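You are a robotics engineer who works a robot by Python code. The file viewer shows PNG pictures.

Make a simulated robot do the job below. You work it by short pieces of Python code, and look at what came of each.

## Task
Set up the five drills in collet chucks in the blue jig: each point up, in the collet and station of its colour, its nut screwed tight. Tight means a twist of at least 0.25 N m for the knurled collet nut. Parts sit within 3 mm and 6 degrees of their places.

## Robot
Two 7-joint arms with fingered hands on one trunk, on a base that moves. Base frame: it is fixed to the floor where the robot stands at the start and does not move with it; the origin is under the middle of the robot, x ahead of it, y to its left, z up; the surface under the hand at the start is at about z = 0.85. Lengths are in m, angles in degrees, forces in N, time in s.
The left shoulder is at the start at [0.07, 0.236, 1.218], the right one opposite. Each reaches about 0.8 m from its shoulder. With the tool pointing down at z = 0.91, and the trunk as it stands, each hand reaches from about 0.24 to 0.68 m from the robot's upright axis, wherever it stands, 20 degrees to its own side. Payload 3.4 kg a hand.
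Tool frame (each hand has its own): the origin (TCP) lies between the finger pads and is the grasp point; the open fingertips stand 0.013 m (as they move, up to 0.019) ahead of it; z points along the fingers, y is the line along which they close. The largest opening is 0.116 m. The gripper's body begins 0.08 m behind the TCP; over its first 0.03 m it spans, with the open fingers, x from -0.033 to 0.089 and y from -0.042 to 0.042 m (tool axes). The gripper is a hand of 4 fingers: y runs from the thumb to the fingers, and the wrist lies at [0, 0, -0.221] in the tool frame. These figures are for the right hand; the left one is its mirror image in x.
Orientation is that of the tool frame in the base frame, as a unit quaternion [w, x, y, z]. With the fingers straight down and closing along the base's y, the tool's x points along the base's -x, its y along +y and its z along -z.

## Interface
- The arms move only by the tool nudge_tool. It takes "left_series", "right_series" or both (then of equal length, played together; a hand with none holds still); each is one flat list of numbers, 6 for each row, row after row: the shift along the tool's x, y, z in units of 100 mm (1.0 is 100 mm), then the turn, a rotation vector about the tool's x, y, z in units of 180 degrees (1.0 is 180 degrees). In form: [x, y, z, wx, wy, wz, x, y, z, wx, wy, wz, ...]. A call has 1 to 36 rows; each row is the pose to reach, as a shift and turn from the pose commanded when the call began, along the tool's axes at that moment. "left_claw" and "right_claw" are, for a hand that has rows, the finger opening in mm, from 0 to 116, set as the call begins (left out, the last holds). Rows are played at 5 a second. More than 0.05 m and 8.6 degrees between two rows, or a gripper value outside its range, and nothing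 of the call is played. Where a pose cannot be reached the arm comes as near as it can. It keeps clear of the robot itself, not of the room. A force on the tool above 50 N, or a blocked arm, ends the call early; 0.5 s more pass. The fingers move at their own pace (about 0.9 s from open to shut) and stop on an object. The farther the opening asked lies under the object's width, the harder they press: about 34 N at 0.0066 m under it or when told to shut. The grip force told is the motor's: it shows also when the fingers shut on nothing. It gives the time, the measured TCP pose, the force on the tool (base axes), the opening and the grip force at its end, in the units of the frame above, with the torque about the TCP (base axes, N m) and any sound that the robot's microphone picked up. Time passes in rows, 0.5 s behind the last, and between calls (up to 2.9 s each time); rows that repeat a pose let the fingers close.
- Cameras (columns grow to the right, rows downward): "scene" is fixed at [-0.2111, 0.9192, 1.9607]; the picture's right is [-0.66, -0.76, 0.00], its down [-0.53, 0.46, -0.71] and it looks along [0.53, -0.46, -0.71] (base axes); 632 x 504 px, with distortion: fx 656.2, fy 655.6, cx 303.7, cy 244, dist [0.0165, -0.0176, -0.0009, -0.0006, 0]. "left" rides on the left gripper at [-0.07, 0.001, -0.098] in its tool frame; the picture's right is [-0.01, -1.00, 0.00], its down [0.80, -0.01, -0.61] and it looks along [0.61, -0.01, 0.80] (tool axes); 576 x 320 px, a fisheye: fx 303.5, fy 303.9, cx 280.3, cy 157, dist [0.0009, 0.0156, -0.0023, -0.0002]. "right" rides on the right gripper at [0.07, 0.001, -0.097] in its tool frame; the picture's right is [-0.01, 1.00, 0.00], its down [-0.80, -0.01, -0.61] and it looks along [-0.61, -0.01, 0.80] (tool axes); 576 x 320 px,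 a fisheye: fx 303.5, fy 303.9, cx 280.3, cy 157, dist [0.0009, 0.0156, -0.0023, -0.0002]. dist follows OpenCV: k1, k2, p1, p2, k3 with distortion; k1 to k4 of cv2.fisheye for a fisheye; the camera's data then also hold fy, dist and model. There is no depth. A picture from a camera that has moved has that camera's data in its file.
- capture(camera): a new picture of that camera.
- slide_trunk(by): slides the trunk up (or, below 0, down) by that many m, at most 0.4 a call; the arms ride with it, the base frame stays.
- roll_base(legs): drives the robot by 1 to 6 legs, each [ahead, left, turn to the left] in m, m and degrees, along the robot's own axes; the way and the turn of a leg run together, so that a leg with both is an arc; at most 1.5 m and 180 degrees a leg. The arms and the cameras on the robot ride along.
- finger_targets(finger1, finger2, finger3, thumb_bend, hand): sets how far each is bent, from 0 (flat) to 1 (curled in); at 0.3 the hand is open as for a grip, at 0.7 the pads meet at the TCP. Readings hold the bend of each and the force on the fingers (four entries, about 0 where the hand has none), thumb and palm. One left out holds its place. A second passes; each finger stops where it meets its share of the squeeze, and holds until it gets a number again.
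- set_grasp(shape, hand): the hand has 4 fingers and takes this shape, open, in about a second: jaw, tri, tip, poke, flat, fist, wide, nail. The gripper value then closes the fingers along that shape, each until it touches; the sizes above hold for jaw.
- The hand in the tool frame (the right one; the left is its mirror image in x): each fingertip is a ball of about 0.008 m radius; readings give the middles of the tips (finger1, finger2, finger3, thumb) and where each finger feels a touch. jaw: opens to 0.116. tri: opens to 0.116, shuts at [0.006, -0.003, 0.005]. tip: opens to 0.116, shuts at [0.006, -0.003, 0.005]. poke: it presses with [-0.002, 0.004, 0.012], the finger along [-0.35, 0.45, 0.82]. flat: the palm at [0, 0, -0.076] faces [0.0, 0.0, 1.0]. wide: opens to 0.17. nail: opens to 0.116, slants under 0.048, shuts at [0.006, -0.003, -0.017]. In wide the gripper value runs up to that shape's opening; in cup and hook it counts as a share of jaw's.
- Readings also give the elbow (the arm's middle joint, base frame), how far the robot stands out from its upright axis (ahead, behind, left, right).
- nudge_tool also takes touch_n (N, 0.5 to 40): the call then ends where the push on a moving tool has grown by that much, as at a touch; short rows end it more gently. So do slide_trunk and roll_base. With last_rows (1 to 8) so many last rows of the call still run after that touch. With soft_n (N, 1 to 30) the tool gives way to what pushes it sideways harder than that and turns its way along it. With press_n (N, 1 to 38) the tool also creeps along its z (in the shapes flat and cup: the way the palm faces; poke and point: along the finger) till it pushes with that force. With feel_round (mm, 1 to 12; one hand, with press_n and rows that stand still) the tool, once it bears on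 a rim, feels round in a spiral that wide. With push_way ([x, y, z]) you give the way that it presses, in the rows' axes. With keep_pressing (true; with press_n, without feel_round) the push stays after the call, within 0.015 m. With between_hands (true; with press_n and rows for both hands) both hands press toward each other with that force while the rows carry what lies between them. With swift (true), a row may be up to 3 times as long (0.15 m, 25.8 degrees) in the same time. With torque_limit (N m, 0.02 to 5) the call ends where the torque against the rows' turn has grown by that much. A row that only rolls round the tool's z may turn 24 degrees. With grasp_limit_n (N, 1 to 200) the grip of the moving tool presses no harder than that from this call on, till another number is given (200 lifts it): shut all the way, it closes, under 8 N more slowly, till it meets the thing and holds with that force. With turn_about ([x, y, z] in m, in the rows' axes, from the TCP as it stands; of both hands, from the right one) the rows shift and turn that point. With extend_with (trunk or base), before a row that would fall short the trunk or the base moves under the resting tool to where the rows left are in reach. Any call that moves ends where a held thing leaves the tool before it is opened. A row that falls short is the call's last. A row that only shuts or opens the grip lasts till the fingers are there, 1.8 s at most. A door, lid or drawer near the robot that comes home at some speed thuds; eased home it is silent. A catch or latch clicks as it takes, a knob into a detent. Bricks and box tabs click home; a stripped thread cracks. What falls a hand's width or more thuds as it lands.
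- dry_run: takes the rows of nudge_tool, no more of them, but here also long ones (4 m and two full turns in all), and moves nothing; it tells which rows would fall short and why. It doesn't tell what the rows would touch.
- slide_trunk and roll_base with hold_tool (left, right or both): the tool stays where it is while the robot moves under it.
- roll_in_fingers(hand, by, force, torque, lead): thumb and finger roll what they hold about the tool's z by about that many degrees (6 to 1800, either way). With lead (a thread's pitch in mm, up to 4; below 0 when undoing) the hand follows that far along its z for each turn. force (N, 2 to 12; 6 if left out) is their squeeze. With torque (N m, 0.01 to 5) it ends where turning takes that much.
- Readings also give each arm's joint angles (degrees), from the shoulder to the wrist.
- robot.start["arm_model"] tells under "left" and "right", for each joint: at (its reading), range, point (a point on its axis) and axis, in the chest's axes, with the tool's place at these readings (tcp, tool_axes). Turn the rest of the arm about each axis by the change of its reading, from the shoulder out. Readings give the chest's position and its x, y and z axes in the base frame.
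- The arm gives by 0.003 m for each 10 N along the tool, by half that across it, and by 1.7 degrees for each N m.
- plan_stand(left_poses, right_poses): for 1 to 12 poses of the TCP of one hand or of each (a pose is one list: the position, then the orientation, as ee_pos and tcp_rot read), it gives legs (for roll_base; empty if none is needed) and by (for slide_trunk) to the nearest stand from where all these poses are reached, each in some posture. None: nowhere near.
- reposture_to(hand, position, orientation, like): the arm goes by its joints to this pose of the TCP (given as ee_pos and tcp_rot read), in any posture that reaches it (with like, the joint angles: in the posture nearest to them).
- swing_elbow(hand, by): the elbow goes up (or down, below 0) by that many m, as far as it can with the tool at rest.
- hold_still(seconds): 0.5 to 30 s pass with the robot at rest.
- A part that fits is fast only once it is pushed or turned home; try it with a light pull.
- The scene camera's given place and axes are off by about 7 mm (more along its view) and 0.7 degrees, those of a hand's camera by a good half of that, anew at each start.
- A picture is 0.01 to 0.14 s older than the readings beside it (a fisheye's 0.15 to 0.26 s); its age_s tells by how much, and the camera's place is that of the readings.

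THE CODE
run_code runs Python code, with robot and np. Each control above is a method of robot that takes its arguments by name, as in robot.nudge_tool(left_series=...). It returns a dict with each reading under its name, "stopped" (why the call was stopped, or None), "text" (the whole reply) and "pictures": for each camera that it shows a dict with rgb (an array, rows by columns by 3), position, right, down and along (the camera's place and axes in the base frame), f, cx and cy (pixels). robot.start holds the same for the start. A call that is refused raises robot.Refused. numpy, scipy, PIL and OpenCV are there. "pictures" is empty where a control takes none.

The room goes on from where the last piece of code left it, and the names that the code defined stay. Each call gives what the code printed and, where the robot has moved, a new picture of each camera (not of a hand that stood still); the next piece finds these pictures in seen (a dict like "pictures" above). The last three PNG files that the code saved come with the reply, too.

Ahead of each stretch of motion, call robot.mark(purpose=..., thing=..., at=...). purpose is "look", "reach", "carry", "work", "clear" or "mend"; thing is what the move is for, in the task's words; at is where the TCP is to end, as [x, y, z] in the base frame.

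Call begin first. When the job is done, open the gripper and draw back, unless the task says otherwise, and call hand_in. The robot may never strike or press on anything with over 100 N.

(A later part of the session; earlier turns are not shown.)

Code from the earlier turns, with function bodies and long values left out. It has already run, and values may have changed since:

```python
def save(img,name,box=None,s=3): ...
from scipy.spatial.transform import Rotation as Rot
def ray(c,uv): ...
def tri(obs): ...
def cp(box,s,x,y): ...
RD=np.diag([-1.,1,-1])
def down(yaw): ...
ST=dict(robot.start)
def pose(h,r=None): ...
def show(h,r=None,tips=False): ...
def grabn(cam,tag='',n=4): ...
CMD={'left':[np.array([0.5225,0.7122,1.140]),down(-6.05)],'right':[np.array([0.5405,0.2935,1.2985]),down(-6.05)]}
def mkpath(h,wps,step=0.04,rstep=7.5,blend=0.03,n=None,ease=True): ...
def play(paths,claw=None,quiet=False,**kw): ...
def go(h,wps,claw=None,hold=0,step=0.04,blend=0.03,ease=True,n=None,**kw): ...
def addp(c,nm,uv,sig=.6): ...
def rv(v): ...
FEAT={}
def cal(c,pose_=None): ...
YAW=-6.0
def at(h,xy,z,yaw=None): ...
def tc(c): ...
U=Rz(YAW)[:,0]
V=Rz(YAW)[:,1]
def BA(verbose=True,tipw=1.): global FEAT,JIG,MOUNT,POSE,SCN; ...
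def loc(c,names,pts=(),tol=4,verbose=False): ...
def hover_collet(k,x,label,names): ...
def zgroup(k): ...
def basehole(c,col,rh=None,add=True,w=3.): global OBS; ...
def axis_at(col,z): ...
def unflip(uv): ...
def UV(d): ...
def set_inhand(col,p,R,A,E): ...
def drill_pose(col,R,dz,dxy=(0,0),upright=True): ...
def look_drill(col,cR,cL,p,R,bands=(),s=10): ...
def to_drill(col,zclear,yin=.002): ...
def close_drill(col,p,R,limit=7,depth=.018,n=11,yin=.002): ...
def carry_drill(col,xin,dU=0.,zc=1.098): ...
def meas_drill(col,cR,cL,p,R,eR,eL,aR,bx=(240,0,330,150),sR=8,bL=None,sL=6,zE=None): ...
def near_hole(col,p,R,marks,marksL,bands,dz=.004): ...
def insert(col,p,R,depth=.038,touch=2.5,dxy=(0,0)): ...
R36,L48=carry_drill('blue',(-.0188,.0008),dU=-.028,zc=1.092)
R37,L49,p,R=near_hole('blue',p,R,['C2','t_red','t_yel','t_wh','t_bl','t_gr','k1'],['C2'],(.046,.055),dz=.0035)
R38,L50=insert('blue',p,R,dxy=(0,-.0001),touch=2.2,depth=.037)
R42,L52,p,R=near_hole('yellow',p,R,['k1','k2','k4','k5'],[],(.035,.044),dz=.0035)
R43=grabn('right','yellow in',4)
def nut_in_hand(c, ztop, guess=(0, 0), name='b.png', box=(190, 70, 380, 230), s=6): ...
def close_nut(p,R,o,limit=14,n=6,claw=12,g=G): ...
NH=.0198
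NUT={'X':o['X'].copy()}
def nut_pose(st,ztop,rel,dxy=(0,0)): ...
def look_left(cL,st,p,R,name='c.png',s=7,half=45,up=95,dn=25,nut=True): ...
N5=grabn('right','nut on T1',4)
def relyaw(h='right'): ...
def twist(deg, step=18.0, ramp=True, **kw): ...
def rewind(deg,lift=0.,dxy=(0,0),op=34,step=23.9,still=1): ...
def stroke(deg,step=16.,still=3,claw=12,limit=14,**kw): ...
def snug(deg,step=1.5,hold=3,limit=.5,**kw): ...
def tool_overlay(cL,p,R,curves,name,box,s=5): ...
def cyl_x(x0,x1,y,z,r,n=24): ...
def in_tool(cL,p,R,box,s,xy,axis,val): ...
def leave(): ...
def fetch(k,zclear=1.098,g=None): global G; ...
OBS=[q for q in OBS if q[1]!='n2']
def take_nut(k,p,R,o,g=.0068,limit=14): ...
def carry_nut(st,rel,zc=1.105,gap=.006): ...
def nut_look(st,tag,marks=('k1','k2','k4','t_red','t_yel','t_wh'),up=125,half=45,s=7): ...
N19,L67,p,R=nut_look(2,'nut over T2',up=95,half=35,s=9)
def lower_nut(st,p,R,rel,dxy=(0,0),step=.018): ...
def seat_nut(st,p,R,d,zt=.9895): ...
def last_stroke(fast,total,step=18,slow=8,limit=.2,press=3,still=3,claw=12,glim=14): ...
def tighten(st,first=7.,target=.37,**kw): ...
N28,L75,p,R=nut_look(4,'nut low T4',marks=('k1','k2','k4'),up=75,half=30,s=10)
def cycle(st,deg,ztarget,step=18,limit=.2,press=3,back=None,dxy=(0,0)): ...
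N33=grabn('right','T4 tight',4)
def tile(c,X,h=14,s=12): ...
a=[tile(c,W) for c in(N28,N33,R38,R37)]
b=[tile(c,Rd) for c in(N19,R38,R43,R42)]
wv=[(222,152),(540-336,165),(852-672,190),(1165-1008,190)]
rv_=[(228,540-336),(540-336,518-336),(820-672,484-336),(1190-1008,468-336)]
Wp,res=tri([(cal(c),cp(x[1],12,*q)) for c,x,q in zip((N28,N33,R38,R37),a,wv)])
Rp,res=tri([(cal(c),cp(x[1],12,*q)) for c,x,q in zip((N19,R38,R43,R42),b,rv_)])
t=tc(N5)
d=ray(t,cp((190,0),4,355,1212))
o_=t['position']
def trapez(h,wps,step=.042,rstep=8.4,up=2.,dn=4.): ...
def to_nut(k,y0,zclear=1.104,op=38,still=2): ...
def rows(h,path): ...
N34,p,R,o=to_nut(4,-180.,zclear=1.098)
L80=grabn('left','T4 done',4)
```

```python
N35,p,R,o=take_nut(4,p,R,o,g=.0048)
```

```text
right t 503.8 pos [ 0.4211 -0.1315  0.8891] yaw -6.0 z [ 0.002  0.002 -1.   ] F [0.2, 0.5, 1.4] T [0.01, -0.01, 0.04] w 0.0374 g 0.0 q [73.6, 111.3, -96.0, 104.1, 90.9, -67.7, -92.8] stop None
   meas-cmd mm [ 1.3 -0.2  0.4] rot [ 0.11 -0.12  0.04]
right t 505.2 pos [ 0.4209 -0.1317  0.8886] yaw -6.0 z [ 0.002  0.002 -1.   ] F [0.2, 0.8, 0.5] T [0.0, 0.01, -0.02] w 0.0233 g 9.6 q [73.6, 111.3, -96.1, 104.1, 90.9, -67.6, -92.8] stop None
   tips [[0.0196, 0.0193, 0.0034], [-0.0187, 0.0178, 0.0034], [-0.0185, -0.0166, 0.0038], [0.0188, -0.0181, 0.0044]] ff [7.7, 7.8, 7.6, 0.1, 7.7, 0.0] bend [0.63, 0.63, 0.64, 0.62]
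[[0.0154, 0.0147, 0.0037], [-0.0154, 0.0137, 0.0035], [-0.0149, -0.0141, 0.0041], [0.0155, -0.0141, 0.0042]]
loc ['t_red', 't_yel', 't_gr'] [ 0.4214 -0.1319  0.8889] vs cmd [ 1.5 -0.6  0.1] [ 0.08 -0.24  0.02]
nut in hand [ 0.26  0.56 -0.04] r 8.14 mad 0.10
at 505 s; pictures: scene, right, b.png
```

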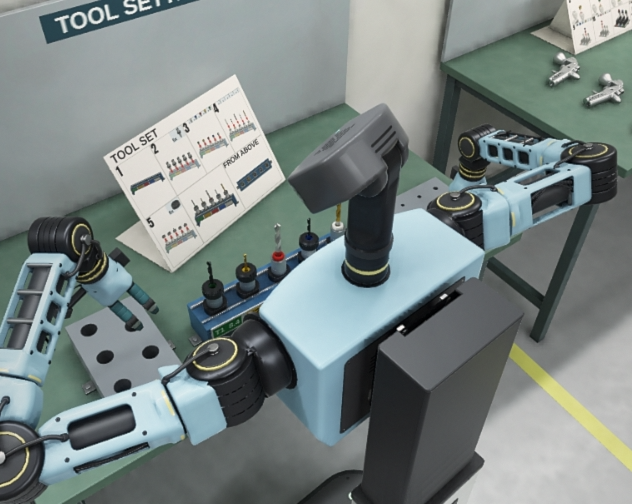

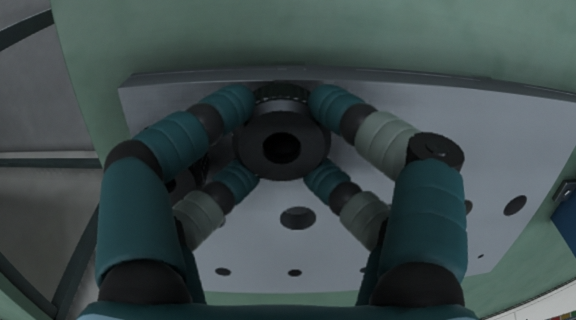

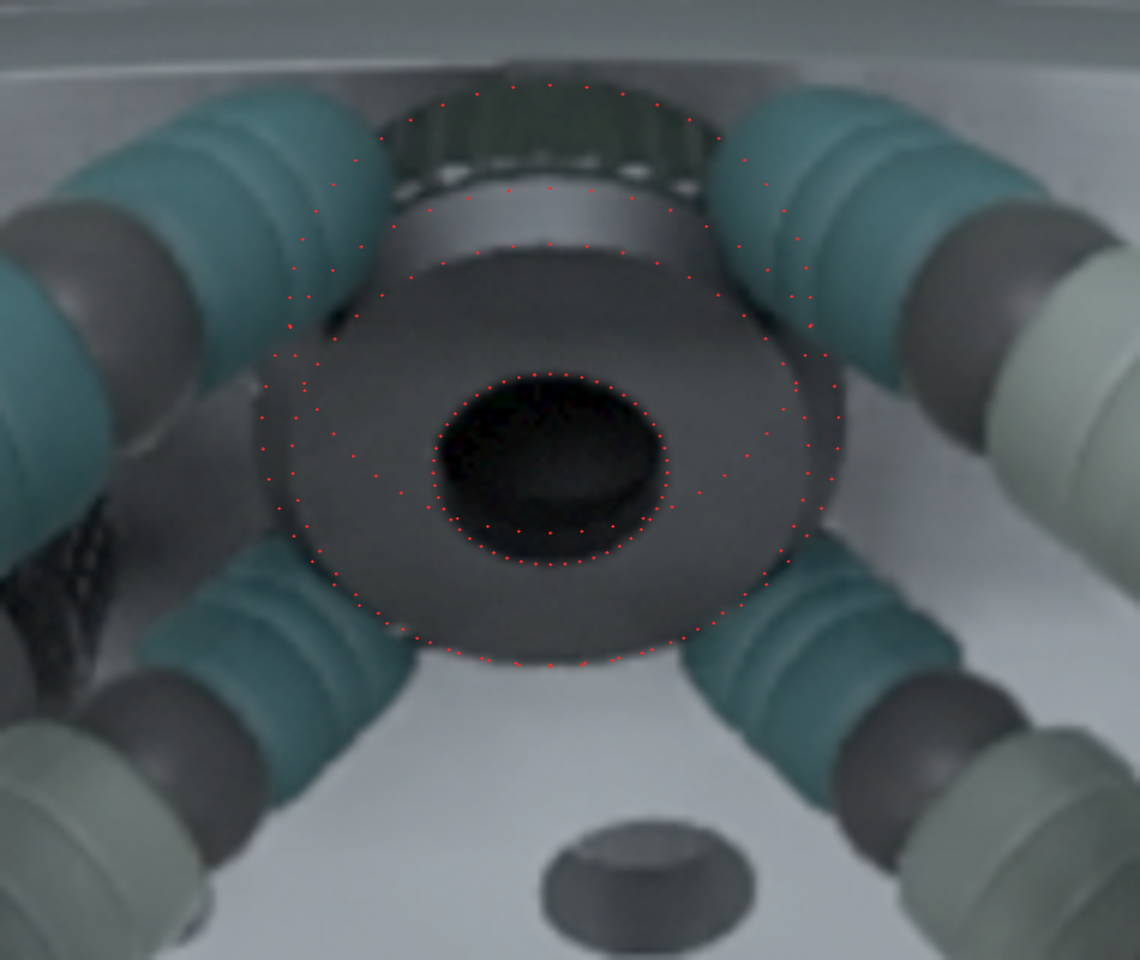

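```python
path=carry_nut(5,120,zc=1.098)
r=play({'right':path});show('right',tips=True)
N36,L81,p,R=nut_look(5,'nut over T5',marks=('k1','k2','k4'),up=65,half=25,s=12)
```

```text
T5 nut bottom over point mm 6
26 rows
right t 511.2 pos [0.5257 0.1791 1.0905] yaw 113.8 z [-0.002  0.004 -1.   ] F [0.3, -0.2, -1.1] T [-0.02, 0.01, -0.02] w 0.0234 g 13.5 q [84.9, 68.3, -64.4, 124.5, 100.8, -108.0, -147.5] stop None
   meas-cmd mm [-0.7 -0.8  0.7] rot [ 0.22  0.13 -0.17]
right t 511.2 pos [0.5257 0.1791 1.0905] yaw 113.8 z [-0.002  0.004 -1.   ] F [0.3, -0.2, -1.1] T [-0.02, 0.01, -0.02] w 0.0234 g 13.5 q [84.9, 68.3, -64.4, 124.5, 100.8, -108.0, -147.5] stop None
   tips [[0.0194, 0.0167, 0.0043], [-0.0196, 0.0169, 0.0038], [-0.0185, -0.0166, 0.0038], [0.0188, -0.0175, 0.0031]] ff [13.6, 12.8, 13.1, 0.0, 13.7, 0.1] bend [0.64, 0.64, 0.64, 0.62]
loc ['k4'] [0.5227 0.1799 1.0895] vs cmd [-3.7 -0.  -0.4] [ 0.4   0.26 -0.06]
nut top vs collet top [ -3.7  -0.4 104.7]
elbow [0.3402, -0.0427, 1.2099]
at 511 s; pictures: scene, right, b.png, c.png
```

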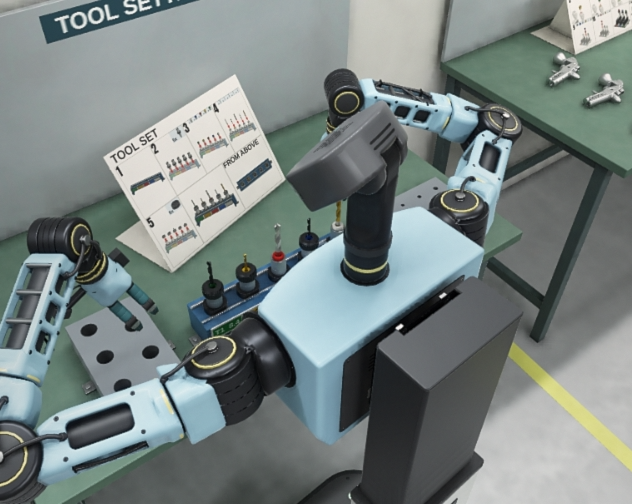

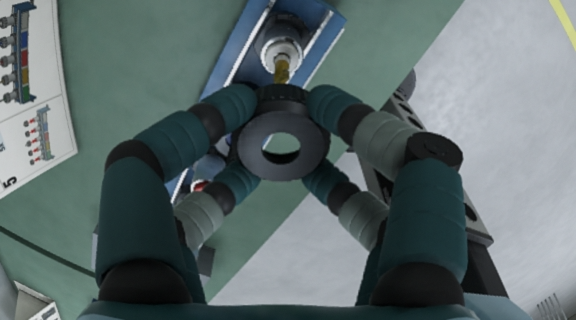

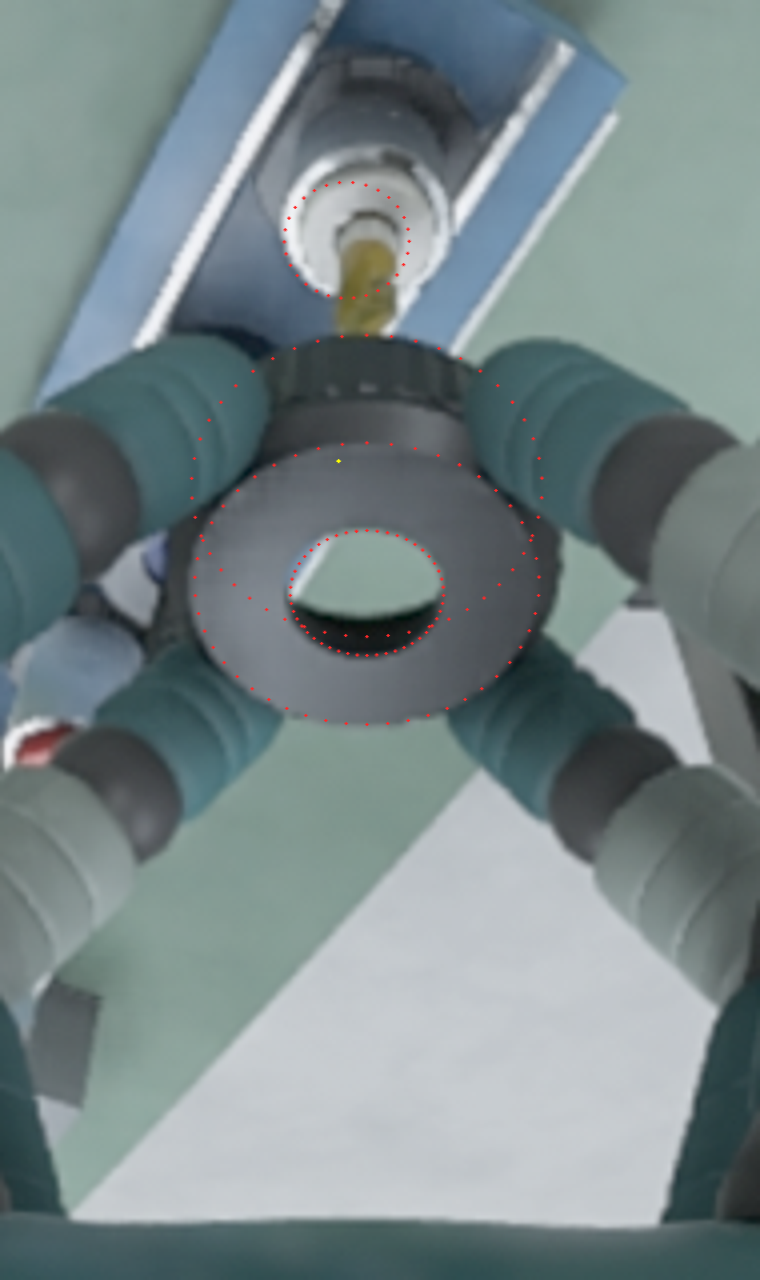

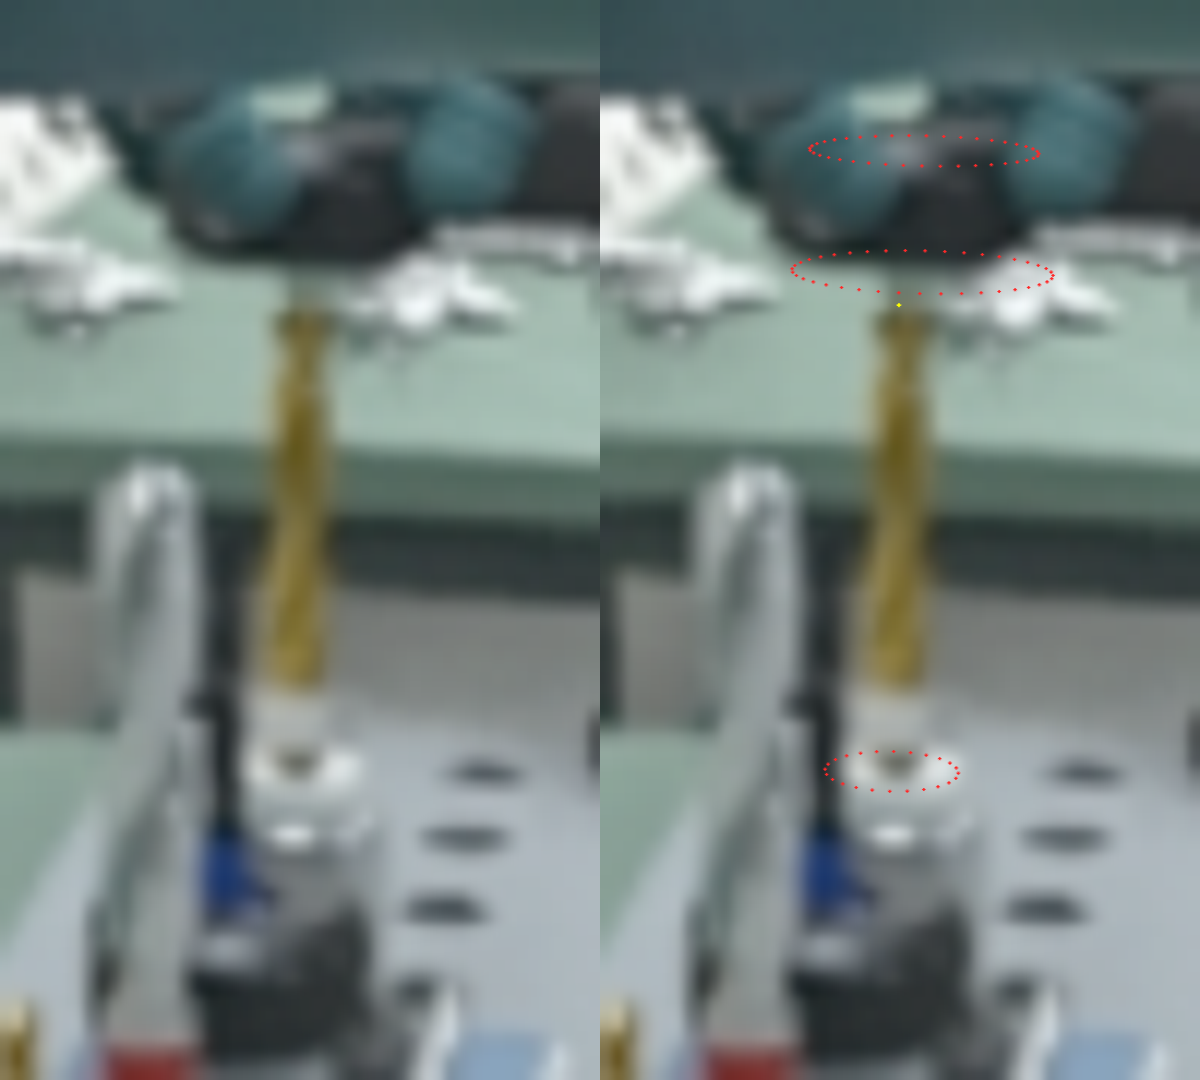

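```python
OBS=[q for q in OBS if q[0]!=N36['id']]
addp(N36,'C5',cp((190,0),4,368,241),.3)
p,R=loc(N36,[]);print(UV(p+R@RD.T@NUT['X']-FEAT['C5']))
CMD['right']=[p.copy(),R.copy()];t=nut_pose(5,.9848+.004+NH,120,(0,-.0003));print(UV(t[0]-p))
assert np.linalg.norm((t[0]-p)[:2])<.0025
robot.mark(purpose='carry',thing='collet nut down over the white drill',at=list(t[0]-[0,0,.014]))
r=go('right',[(np.r_[t[0][:2],p[2]-.006],t[1],.003),t],step=.012,hold=1,touch_n=6)
N37,L82,p,R=nut_look(5,'nut low T5',marks=(),up=65,half=25,s=12)
```

```text
loc [] [0.5262 0.1814 1.0894] vs cmd [-0.2  1.5 -0.4] [ 0.4   0.24 -0.1 ]
[ -0.3499   1.4393 104.6196]
[  0.3496  -1.738  -80.7759]
right t 514.9 pos [0.5255 0.1783 1.0096] yaw 114.3 z [-0.001 -0.002 -1.   ] F [-0.2, -0.7, 0.2] T [-0.02, 0.03, 0.01] w 0.0233 g 13.8 q [74.8, 71.8, -69.7, 128.3, 89.8, -97.5, -149.8] stop None
   meas-cmd mm [-0.9 -1.3  1. ] rot [-0.1   0.06  0.34]
loc [] [0.5258 0.1788 1.0103] vs cmd [-0.6 -0.8  1.6] [ 0.01 -0.09  0.31]
nut top vs collet top [-0.5 -1.2 25.5]
elbow [0.3258, -0.0495, 1.192]
at 515 s; pictures: scene, right, b.png, c.png
```

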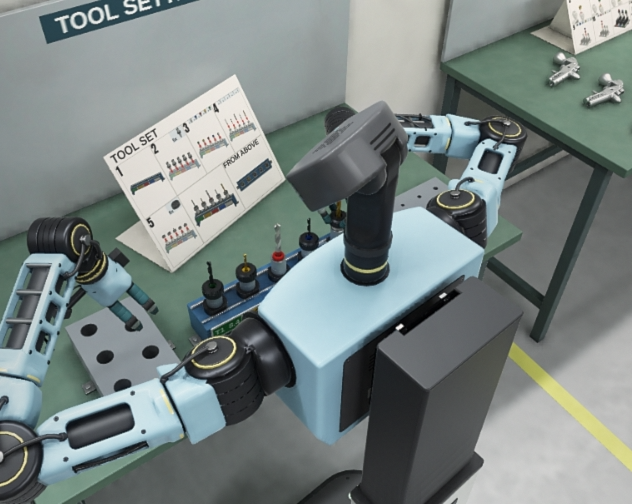

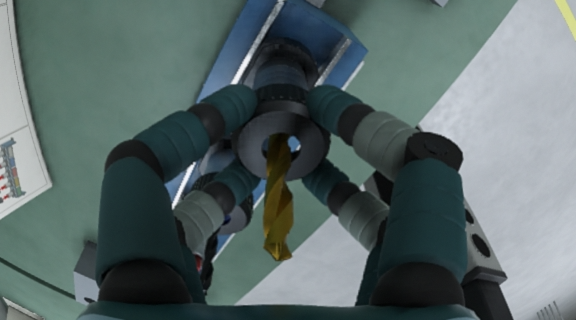

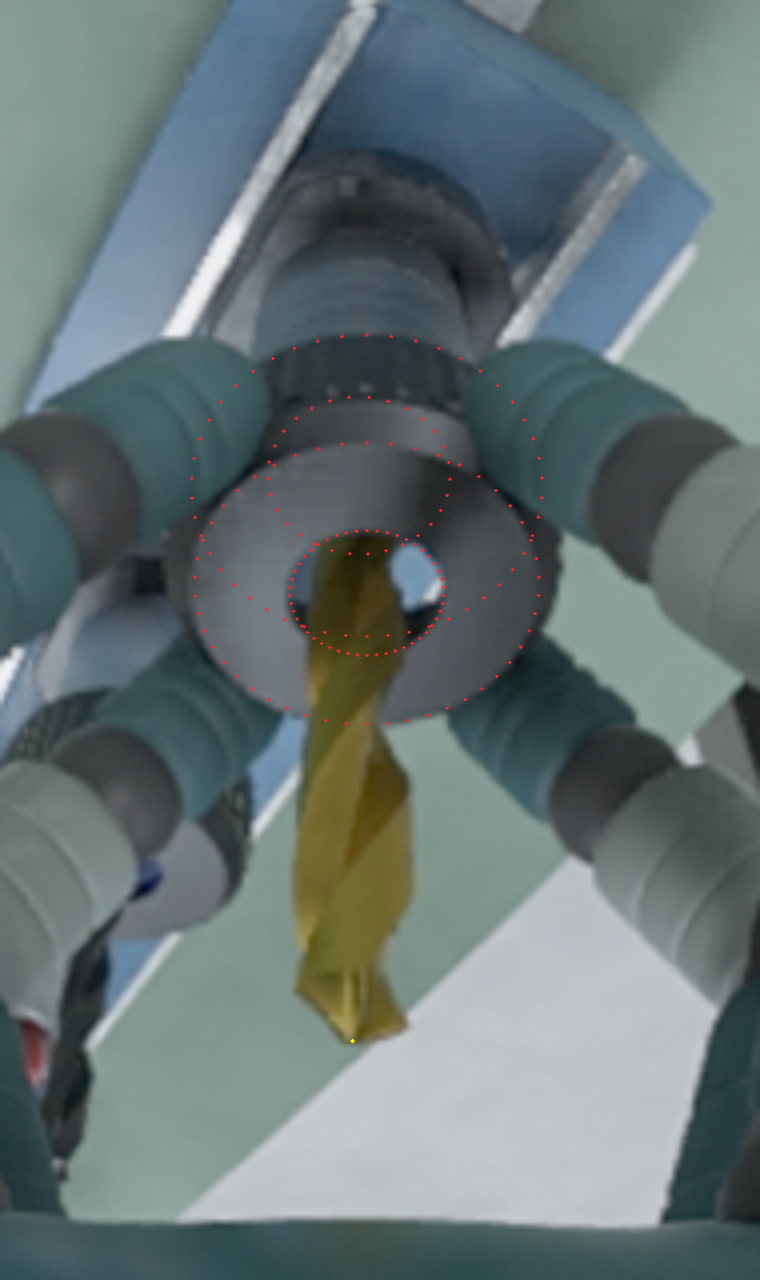

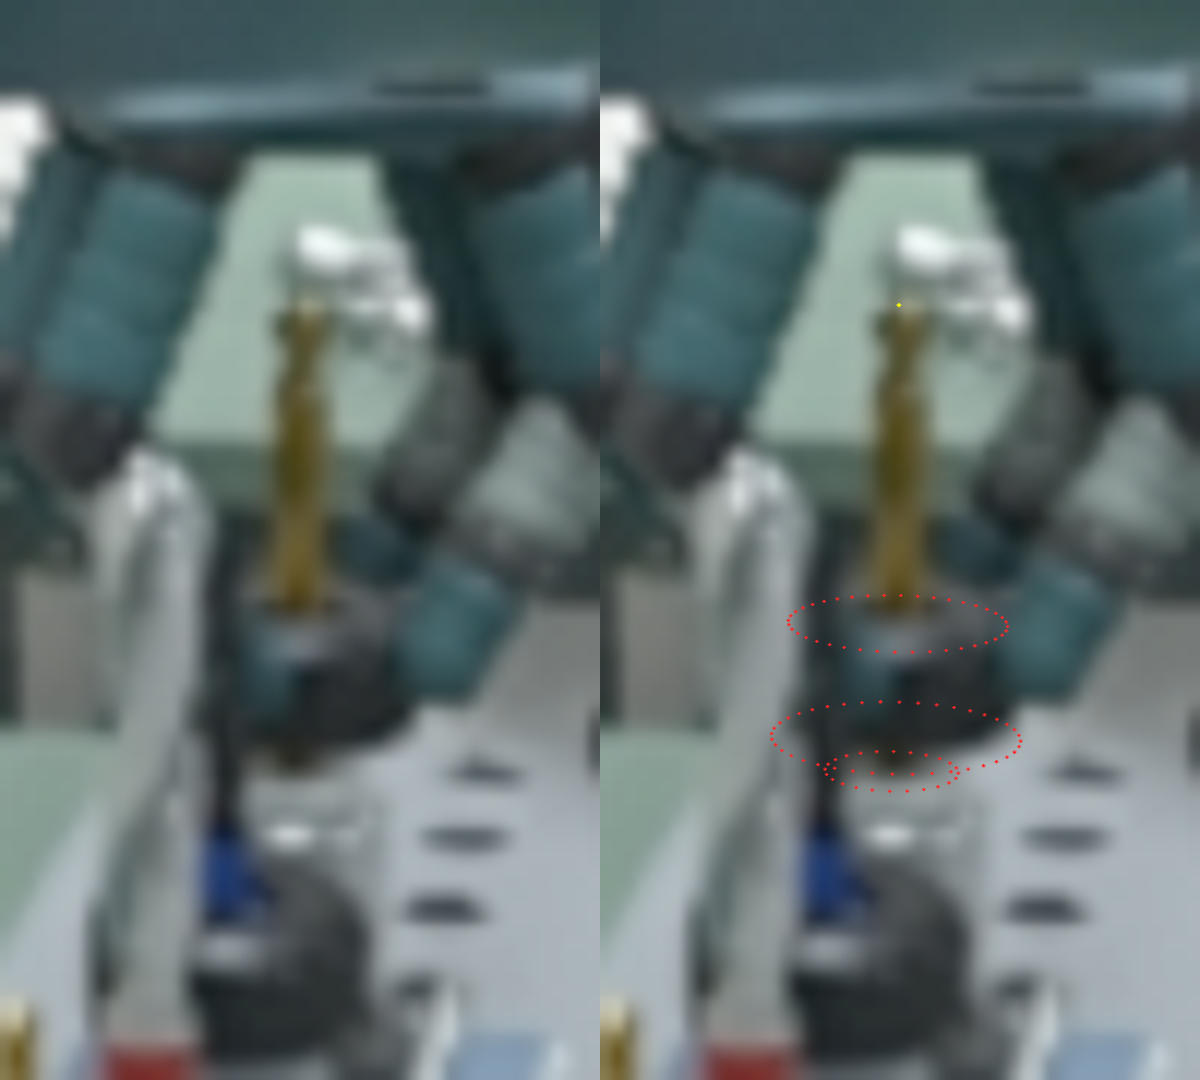

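```python
r=seat_nut(5,p,R,(0.0004,.0009),zt=.990);print(ST['right_finger forces'])
N38,L83,p,R=nut_look(5,'nut on T5',marks=(),up=65,half=25,s=12)
```

```text
right t 517.0 pos [0.5265 0.1797 0.9921] yaw 114.3 z [-0.002  0.001 -1.   ] F [-0.6, -0.9, 0.0] T [0.0, 0.0, 0.03] w 0.0233 g 14.1 q [72.8, 71.7, -70.9, 128.4, 87.3, -95.3, -149.8] stop stopped in row 6 (right hand): the force on the tool changed by as much as was asked; the commanded pose now lies on the row's line, as far along as the tool got
   meas-cmd mm [0.2 0.  2.1] rot [0.05 0.18 0.03]
[14.2, 13.3, 13.9, 0.0, 14.0, 0.0]
loc [] [0.5262 0.1799 0.9926] vs cmd [-0.1  0.2  0.5] [ 0.01 -0.02  0.02]
nut top vs collet top [-0.2 -0.   7.8]
elbow [0.3275, -0.0514, 1.1858]
at 517 s; pictures: scene, right, b.png, c.png
```

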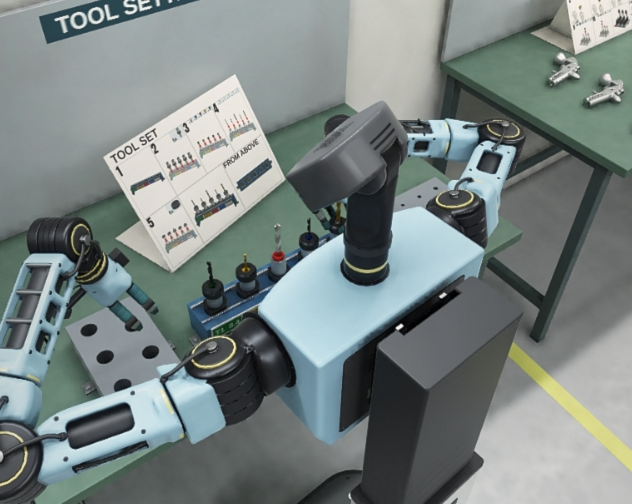

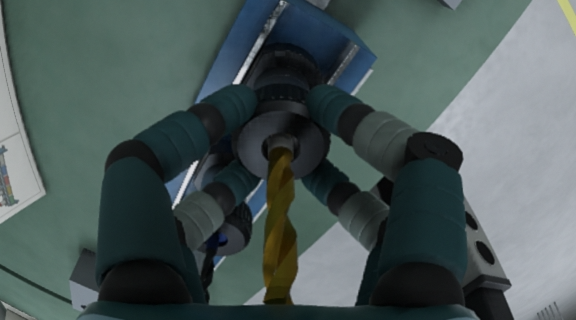

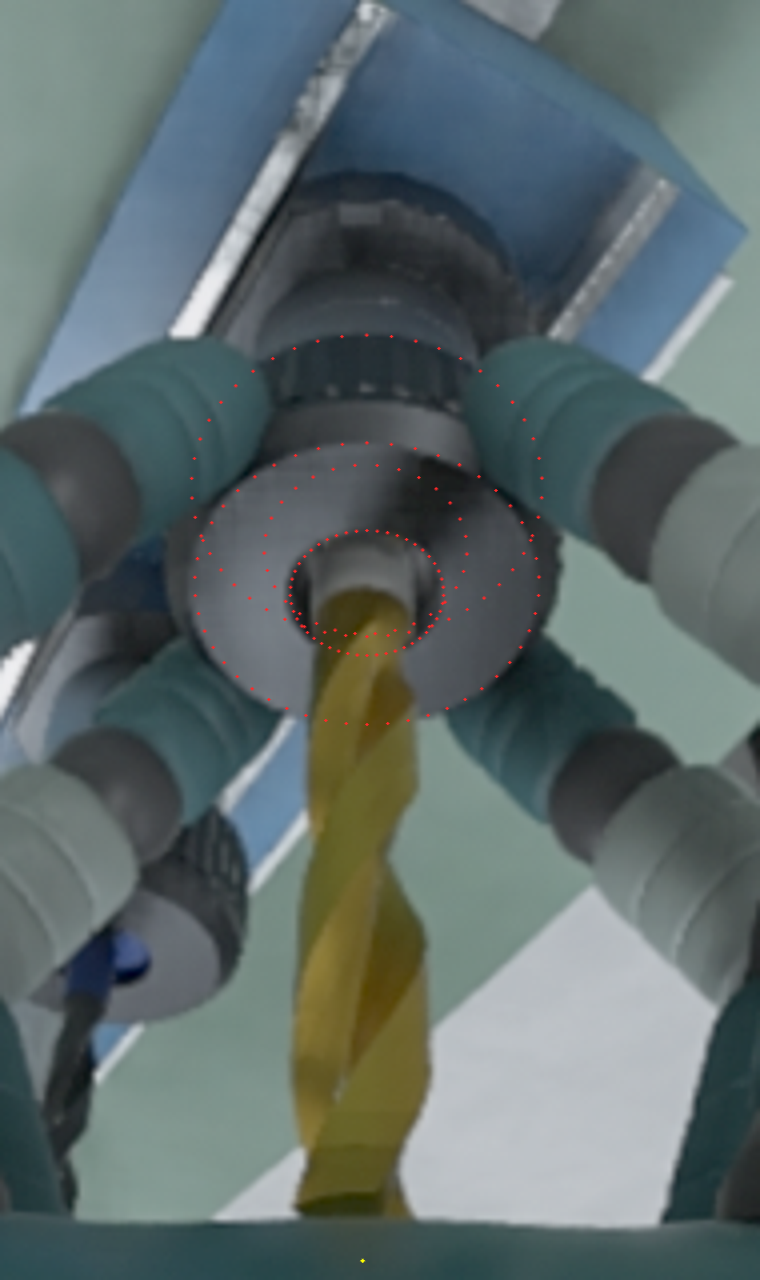

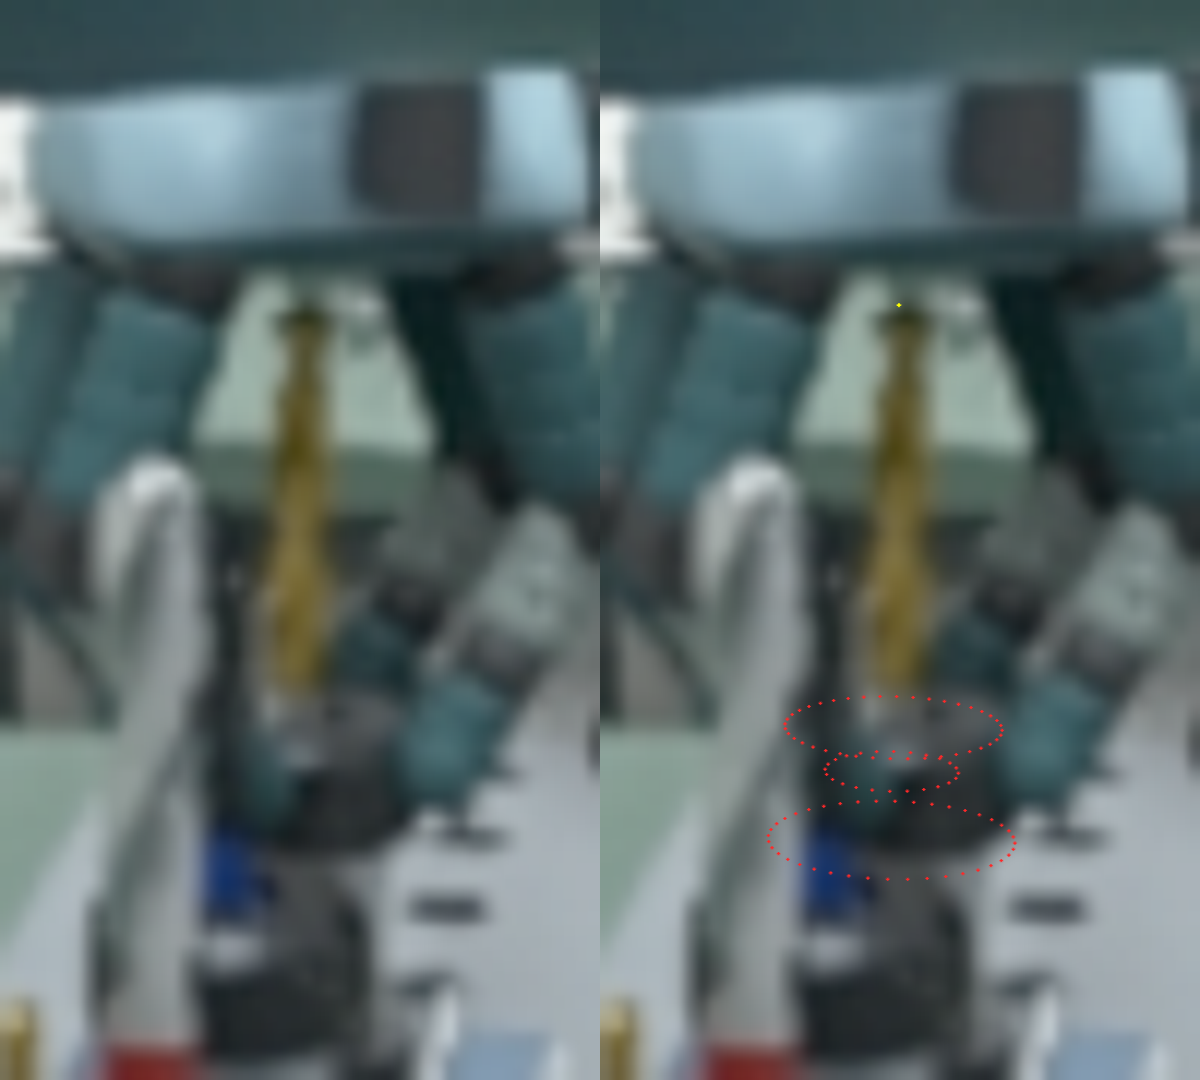

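```python
robot.mark(purpose='work',thing='collet nut of T5: screw it on',at=[float(x) for x in p])
r=twist(285,18,press_n=3.5,torque_limit=.2);print(ST['right_elbow'],ST['right_touch'])
N39,L84,p,R=nut_look(5,'stroke 1 T5',marks=(),up=65,half=25,s=12)
```

```text
right t 521.0 pos [0.5266 0.1804 0.9902] yaw -171.1 z [-0.001 -0.01  -1.   ] F [-1.2, -1.3, 2.0] T [0.03, 0.02, 0.03] w 0.0234 g 13.8 q [62.1, 69.6, -59.6, 128.3, 84.6, -99.3, 135.6] stop None
   rel yaw 120.3 -> -165.1 ff [15.4, 13.7, 13.5, 0.1, 11.2, 0.1] TEXT: 
[0.3291, -0.047, 1.1674] [[0.0148, 0.0139, 0.0029], [-0.0149, 0.0129, 0.0021], [-0.0139, -0.0143, 0.0041], [0.0161, -0.0129, 0.0037]]
loc [] [0.5253 0.1793 0.9901] vs cmd [-1.  -0.3 -2. ] [-0.5   0.5  74.69]
nut top vs collet top [-0.5 -1.2  5.3]
elbow [0.3291, -0.047, 1.1674]
at 521 s; pictures: scene, right, b.png, c.png
```

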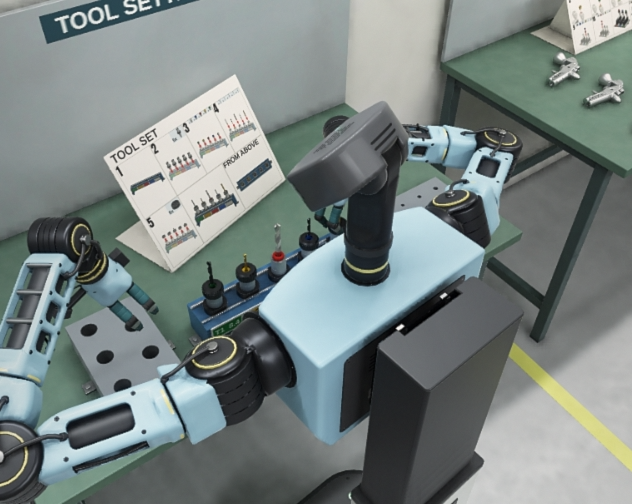

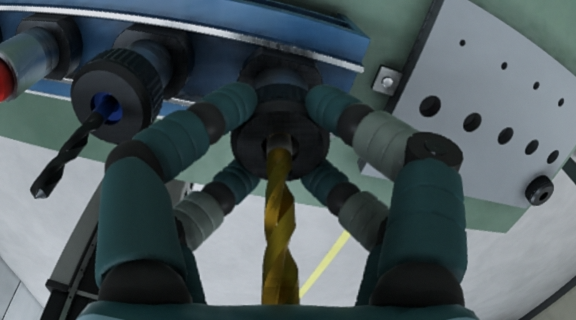

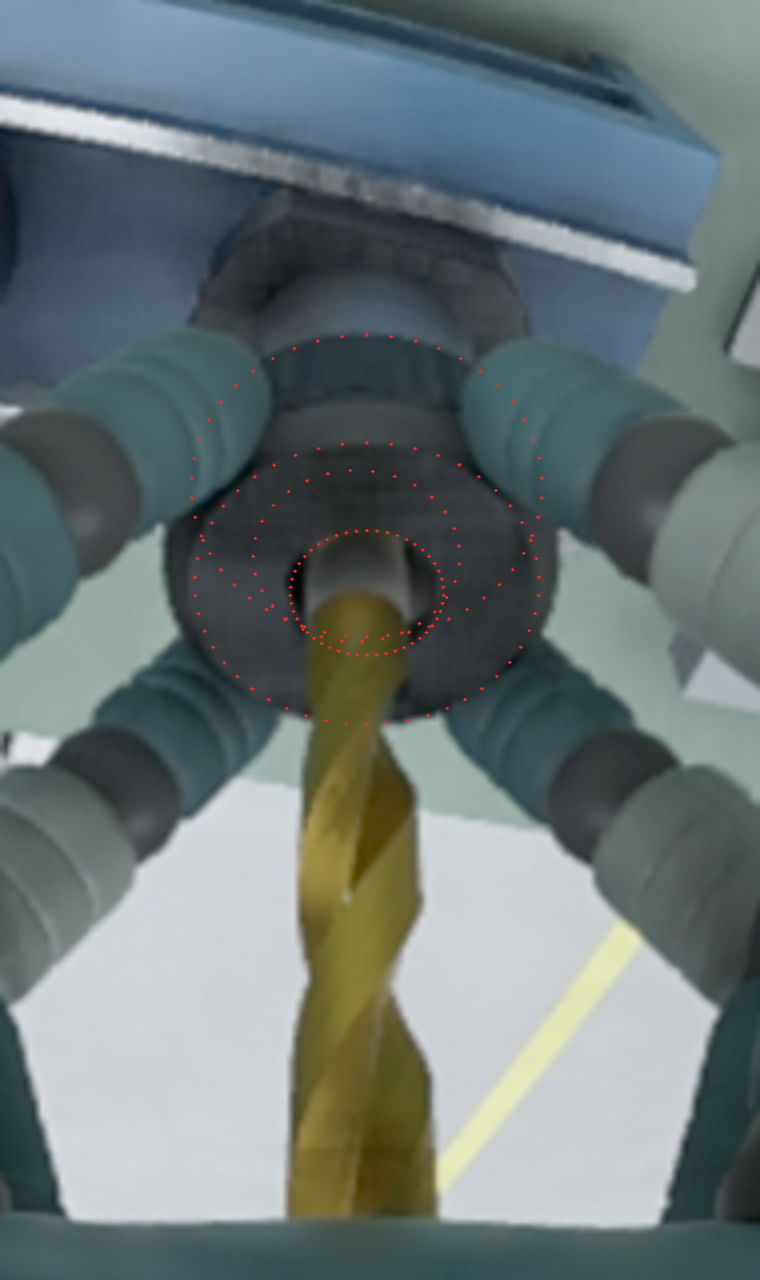

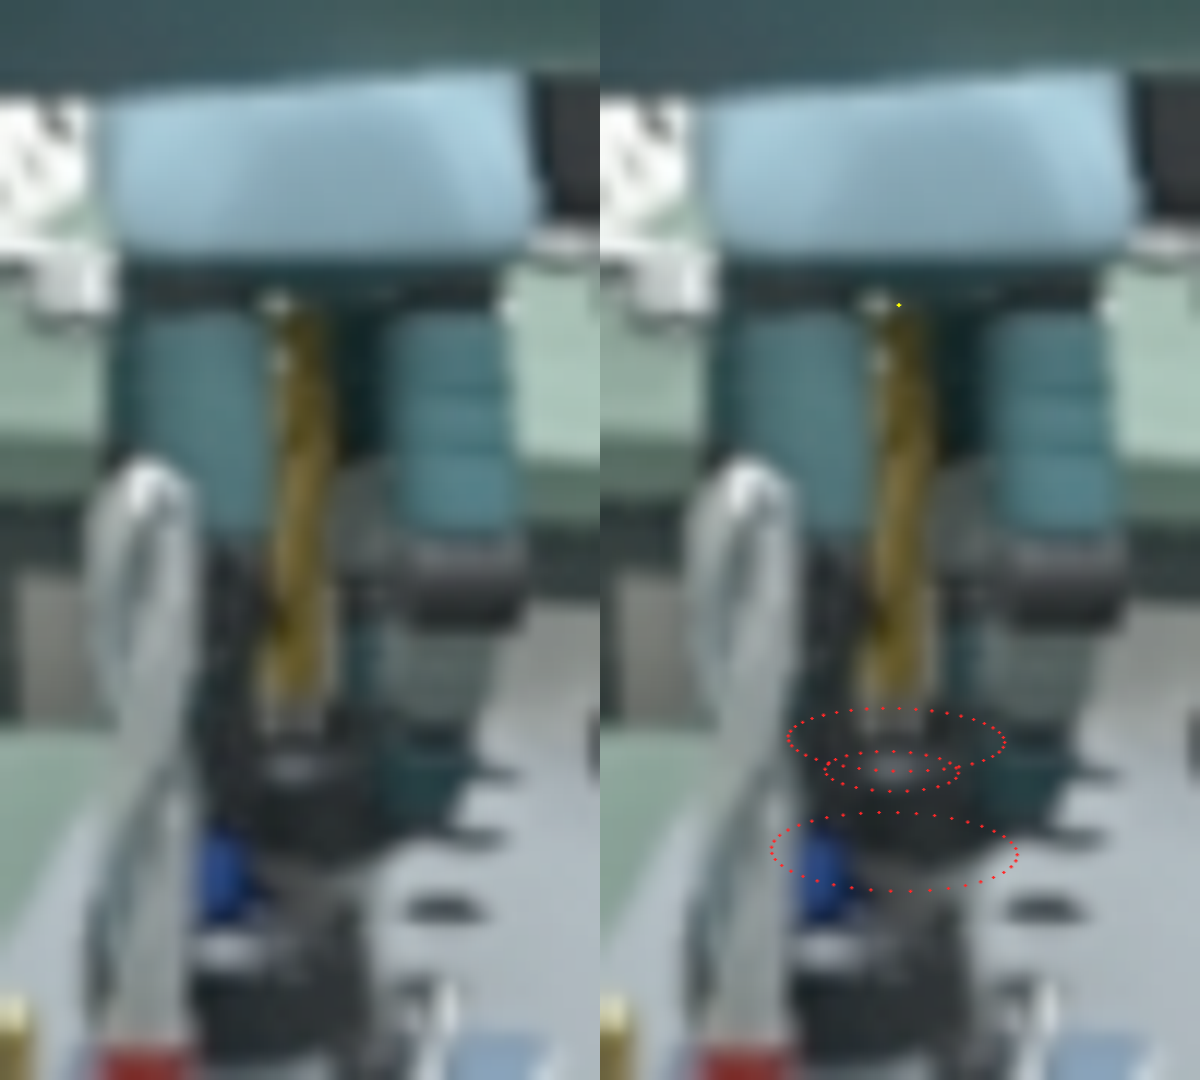

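```python
robot.mark(purpose='work',thing='collet nut of T5: screw it on',at=[float(x) for x in p])
def cycle(st,deg,ztarget,step=18,limit=.2,press=3,back=None,dxy=(0,0)):
    z=pose('right')[0][2];lift=float(np.clip(ztarget-z+.001,.001,.005))
    rewind(back or deg,lift=lift,still=2,dxy=dxy);assert ST['right_elbow'][2]>1.11
    r=stroke(deg,step,still=3,press_n=press,torque_limit=limit);print('   elbow',ST['right_elbow'],'tips',ST['right_fingertips'],'touch',ST['right_touch']);return r
TOT=285
for zt in(.9925,.9925):
    r=cycle(5,285,zt)
    if r['stopped'] or ST['right_finger forces'][5]>.6: break
    TOT+=285
print(TOT)
N40,L85,p,R=nut_look(5,'stroke 3 T5',marks=('t_red','t_yel','t_wh','t_gr'),up=65,half=25,s=12)
```

```text
right t 524.5 pos [0.5257 0.1796 0.9923] yaw 114.2 z [-0.    -0.004 -1.   ] F [-1.0, 0.6, -0.2] T [0.02, 0.01, 0.03] w 0.0344 g 0.1 q [62.6, 70.2, -60.4, 128.5, 84.9, -98.6, -149.8] stop None
   rel yaw 120.2 ff [0.0, 0.0, 0.0, 0.0, 0.0, 0.0] 
right t 530.5 pos [0.5249 0.1799 0.9903] yaw -171.1 z [-0.002 -0.006 -1.   ] F [2.3, -1.1, 4.5] T [-0.02, 0.0, 0.02] w 0.0261 g 13.4 q [51.6, 67.3, -48.8, 128.3, 81.8, -102.8, 134.8] stop None
   rel yaw 120.2 -> -165.1 ff [15.0, 11.5, 14.9, 0.0, 11.9, 0.1] TEXT: 
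   elbow [0.325, -0.0435, 1.1504] tips [[0.0194, 0.0166, 0.0028], [-0.0193, 0.017, 0.004], [-0.0188, -0.0181, 0.0032], [0.0195, -0.0185, 0.0029]] touch [[0.0161, 0.0126, 0.003], [-0.0141, 0.0149, 0.003], [-0.0167, -0.0137, 0.0029], [0.0146, -0.0147, 0.0027]]
right t 534.0 pos [0.5252 0.1794 0.9932] yaw 114.1 z [ 0.003 -0.007 -1.   ] F [-0.9, 0.1, 0.0] T [0.01, -0.01, 0.04] w 0.0344 g 0.0 q [58.3, 69.1, -54.8, 128.6, 84.2, -101.0, -149.7] stop None
   rel yaw 120.1 ff [0.0, 0.1, 0.1, 0.0, 0.0, 0.0] 
right t 539.9 pos [0.5271 0.1797 0.9896] yaw -170.7 z [-0.002 -0.006 -1.   ] F [0.7, 0.0, 3.4] T [0.04, -0.02, 0.05] w 0.0249 g 12.0 q [47.5, 65.3, -43.3, 128.2, 80.9, -105.6, 134.3] stop None
   rel yaw 120.1 -> -164.7 ff [13.7, 12.6, 13.5, 0.0, 11.7, 0.0] TEXT: 
   elbow [0.3268, -0.04, 1.1353] tips [[0.0194, 0.0171, 0.0037], [-0.0194, 0.018, 0.003], [-0.0185, -0.0172, 0.0028], [0.0192, -0.0165, 0.0035]] touch [[0.0149, 0.0135, 0.0037], [-0.0151, 0.0145, 0.0029], [-0.0149, -0.0135, 0.0026], [0.0156, -0.0129, 0.0026]]
855
loc ['t_red', 't_yel', 't_wh', 't_gr'] [0.5261 0.1787 0.9897] vs cmd [-0.3 -1.  -2.4] [-0.14  0.48 75.02]
nut top vs collet top [ 0.3 -1.8  5. ]
elbow [0.3268, -0.04, 1.1353]
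at 540 s; pictures: scene, b.png, c.png
```

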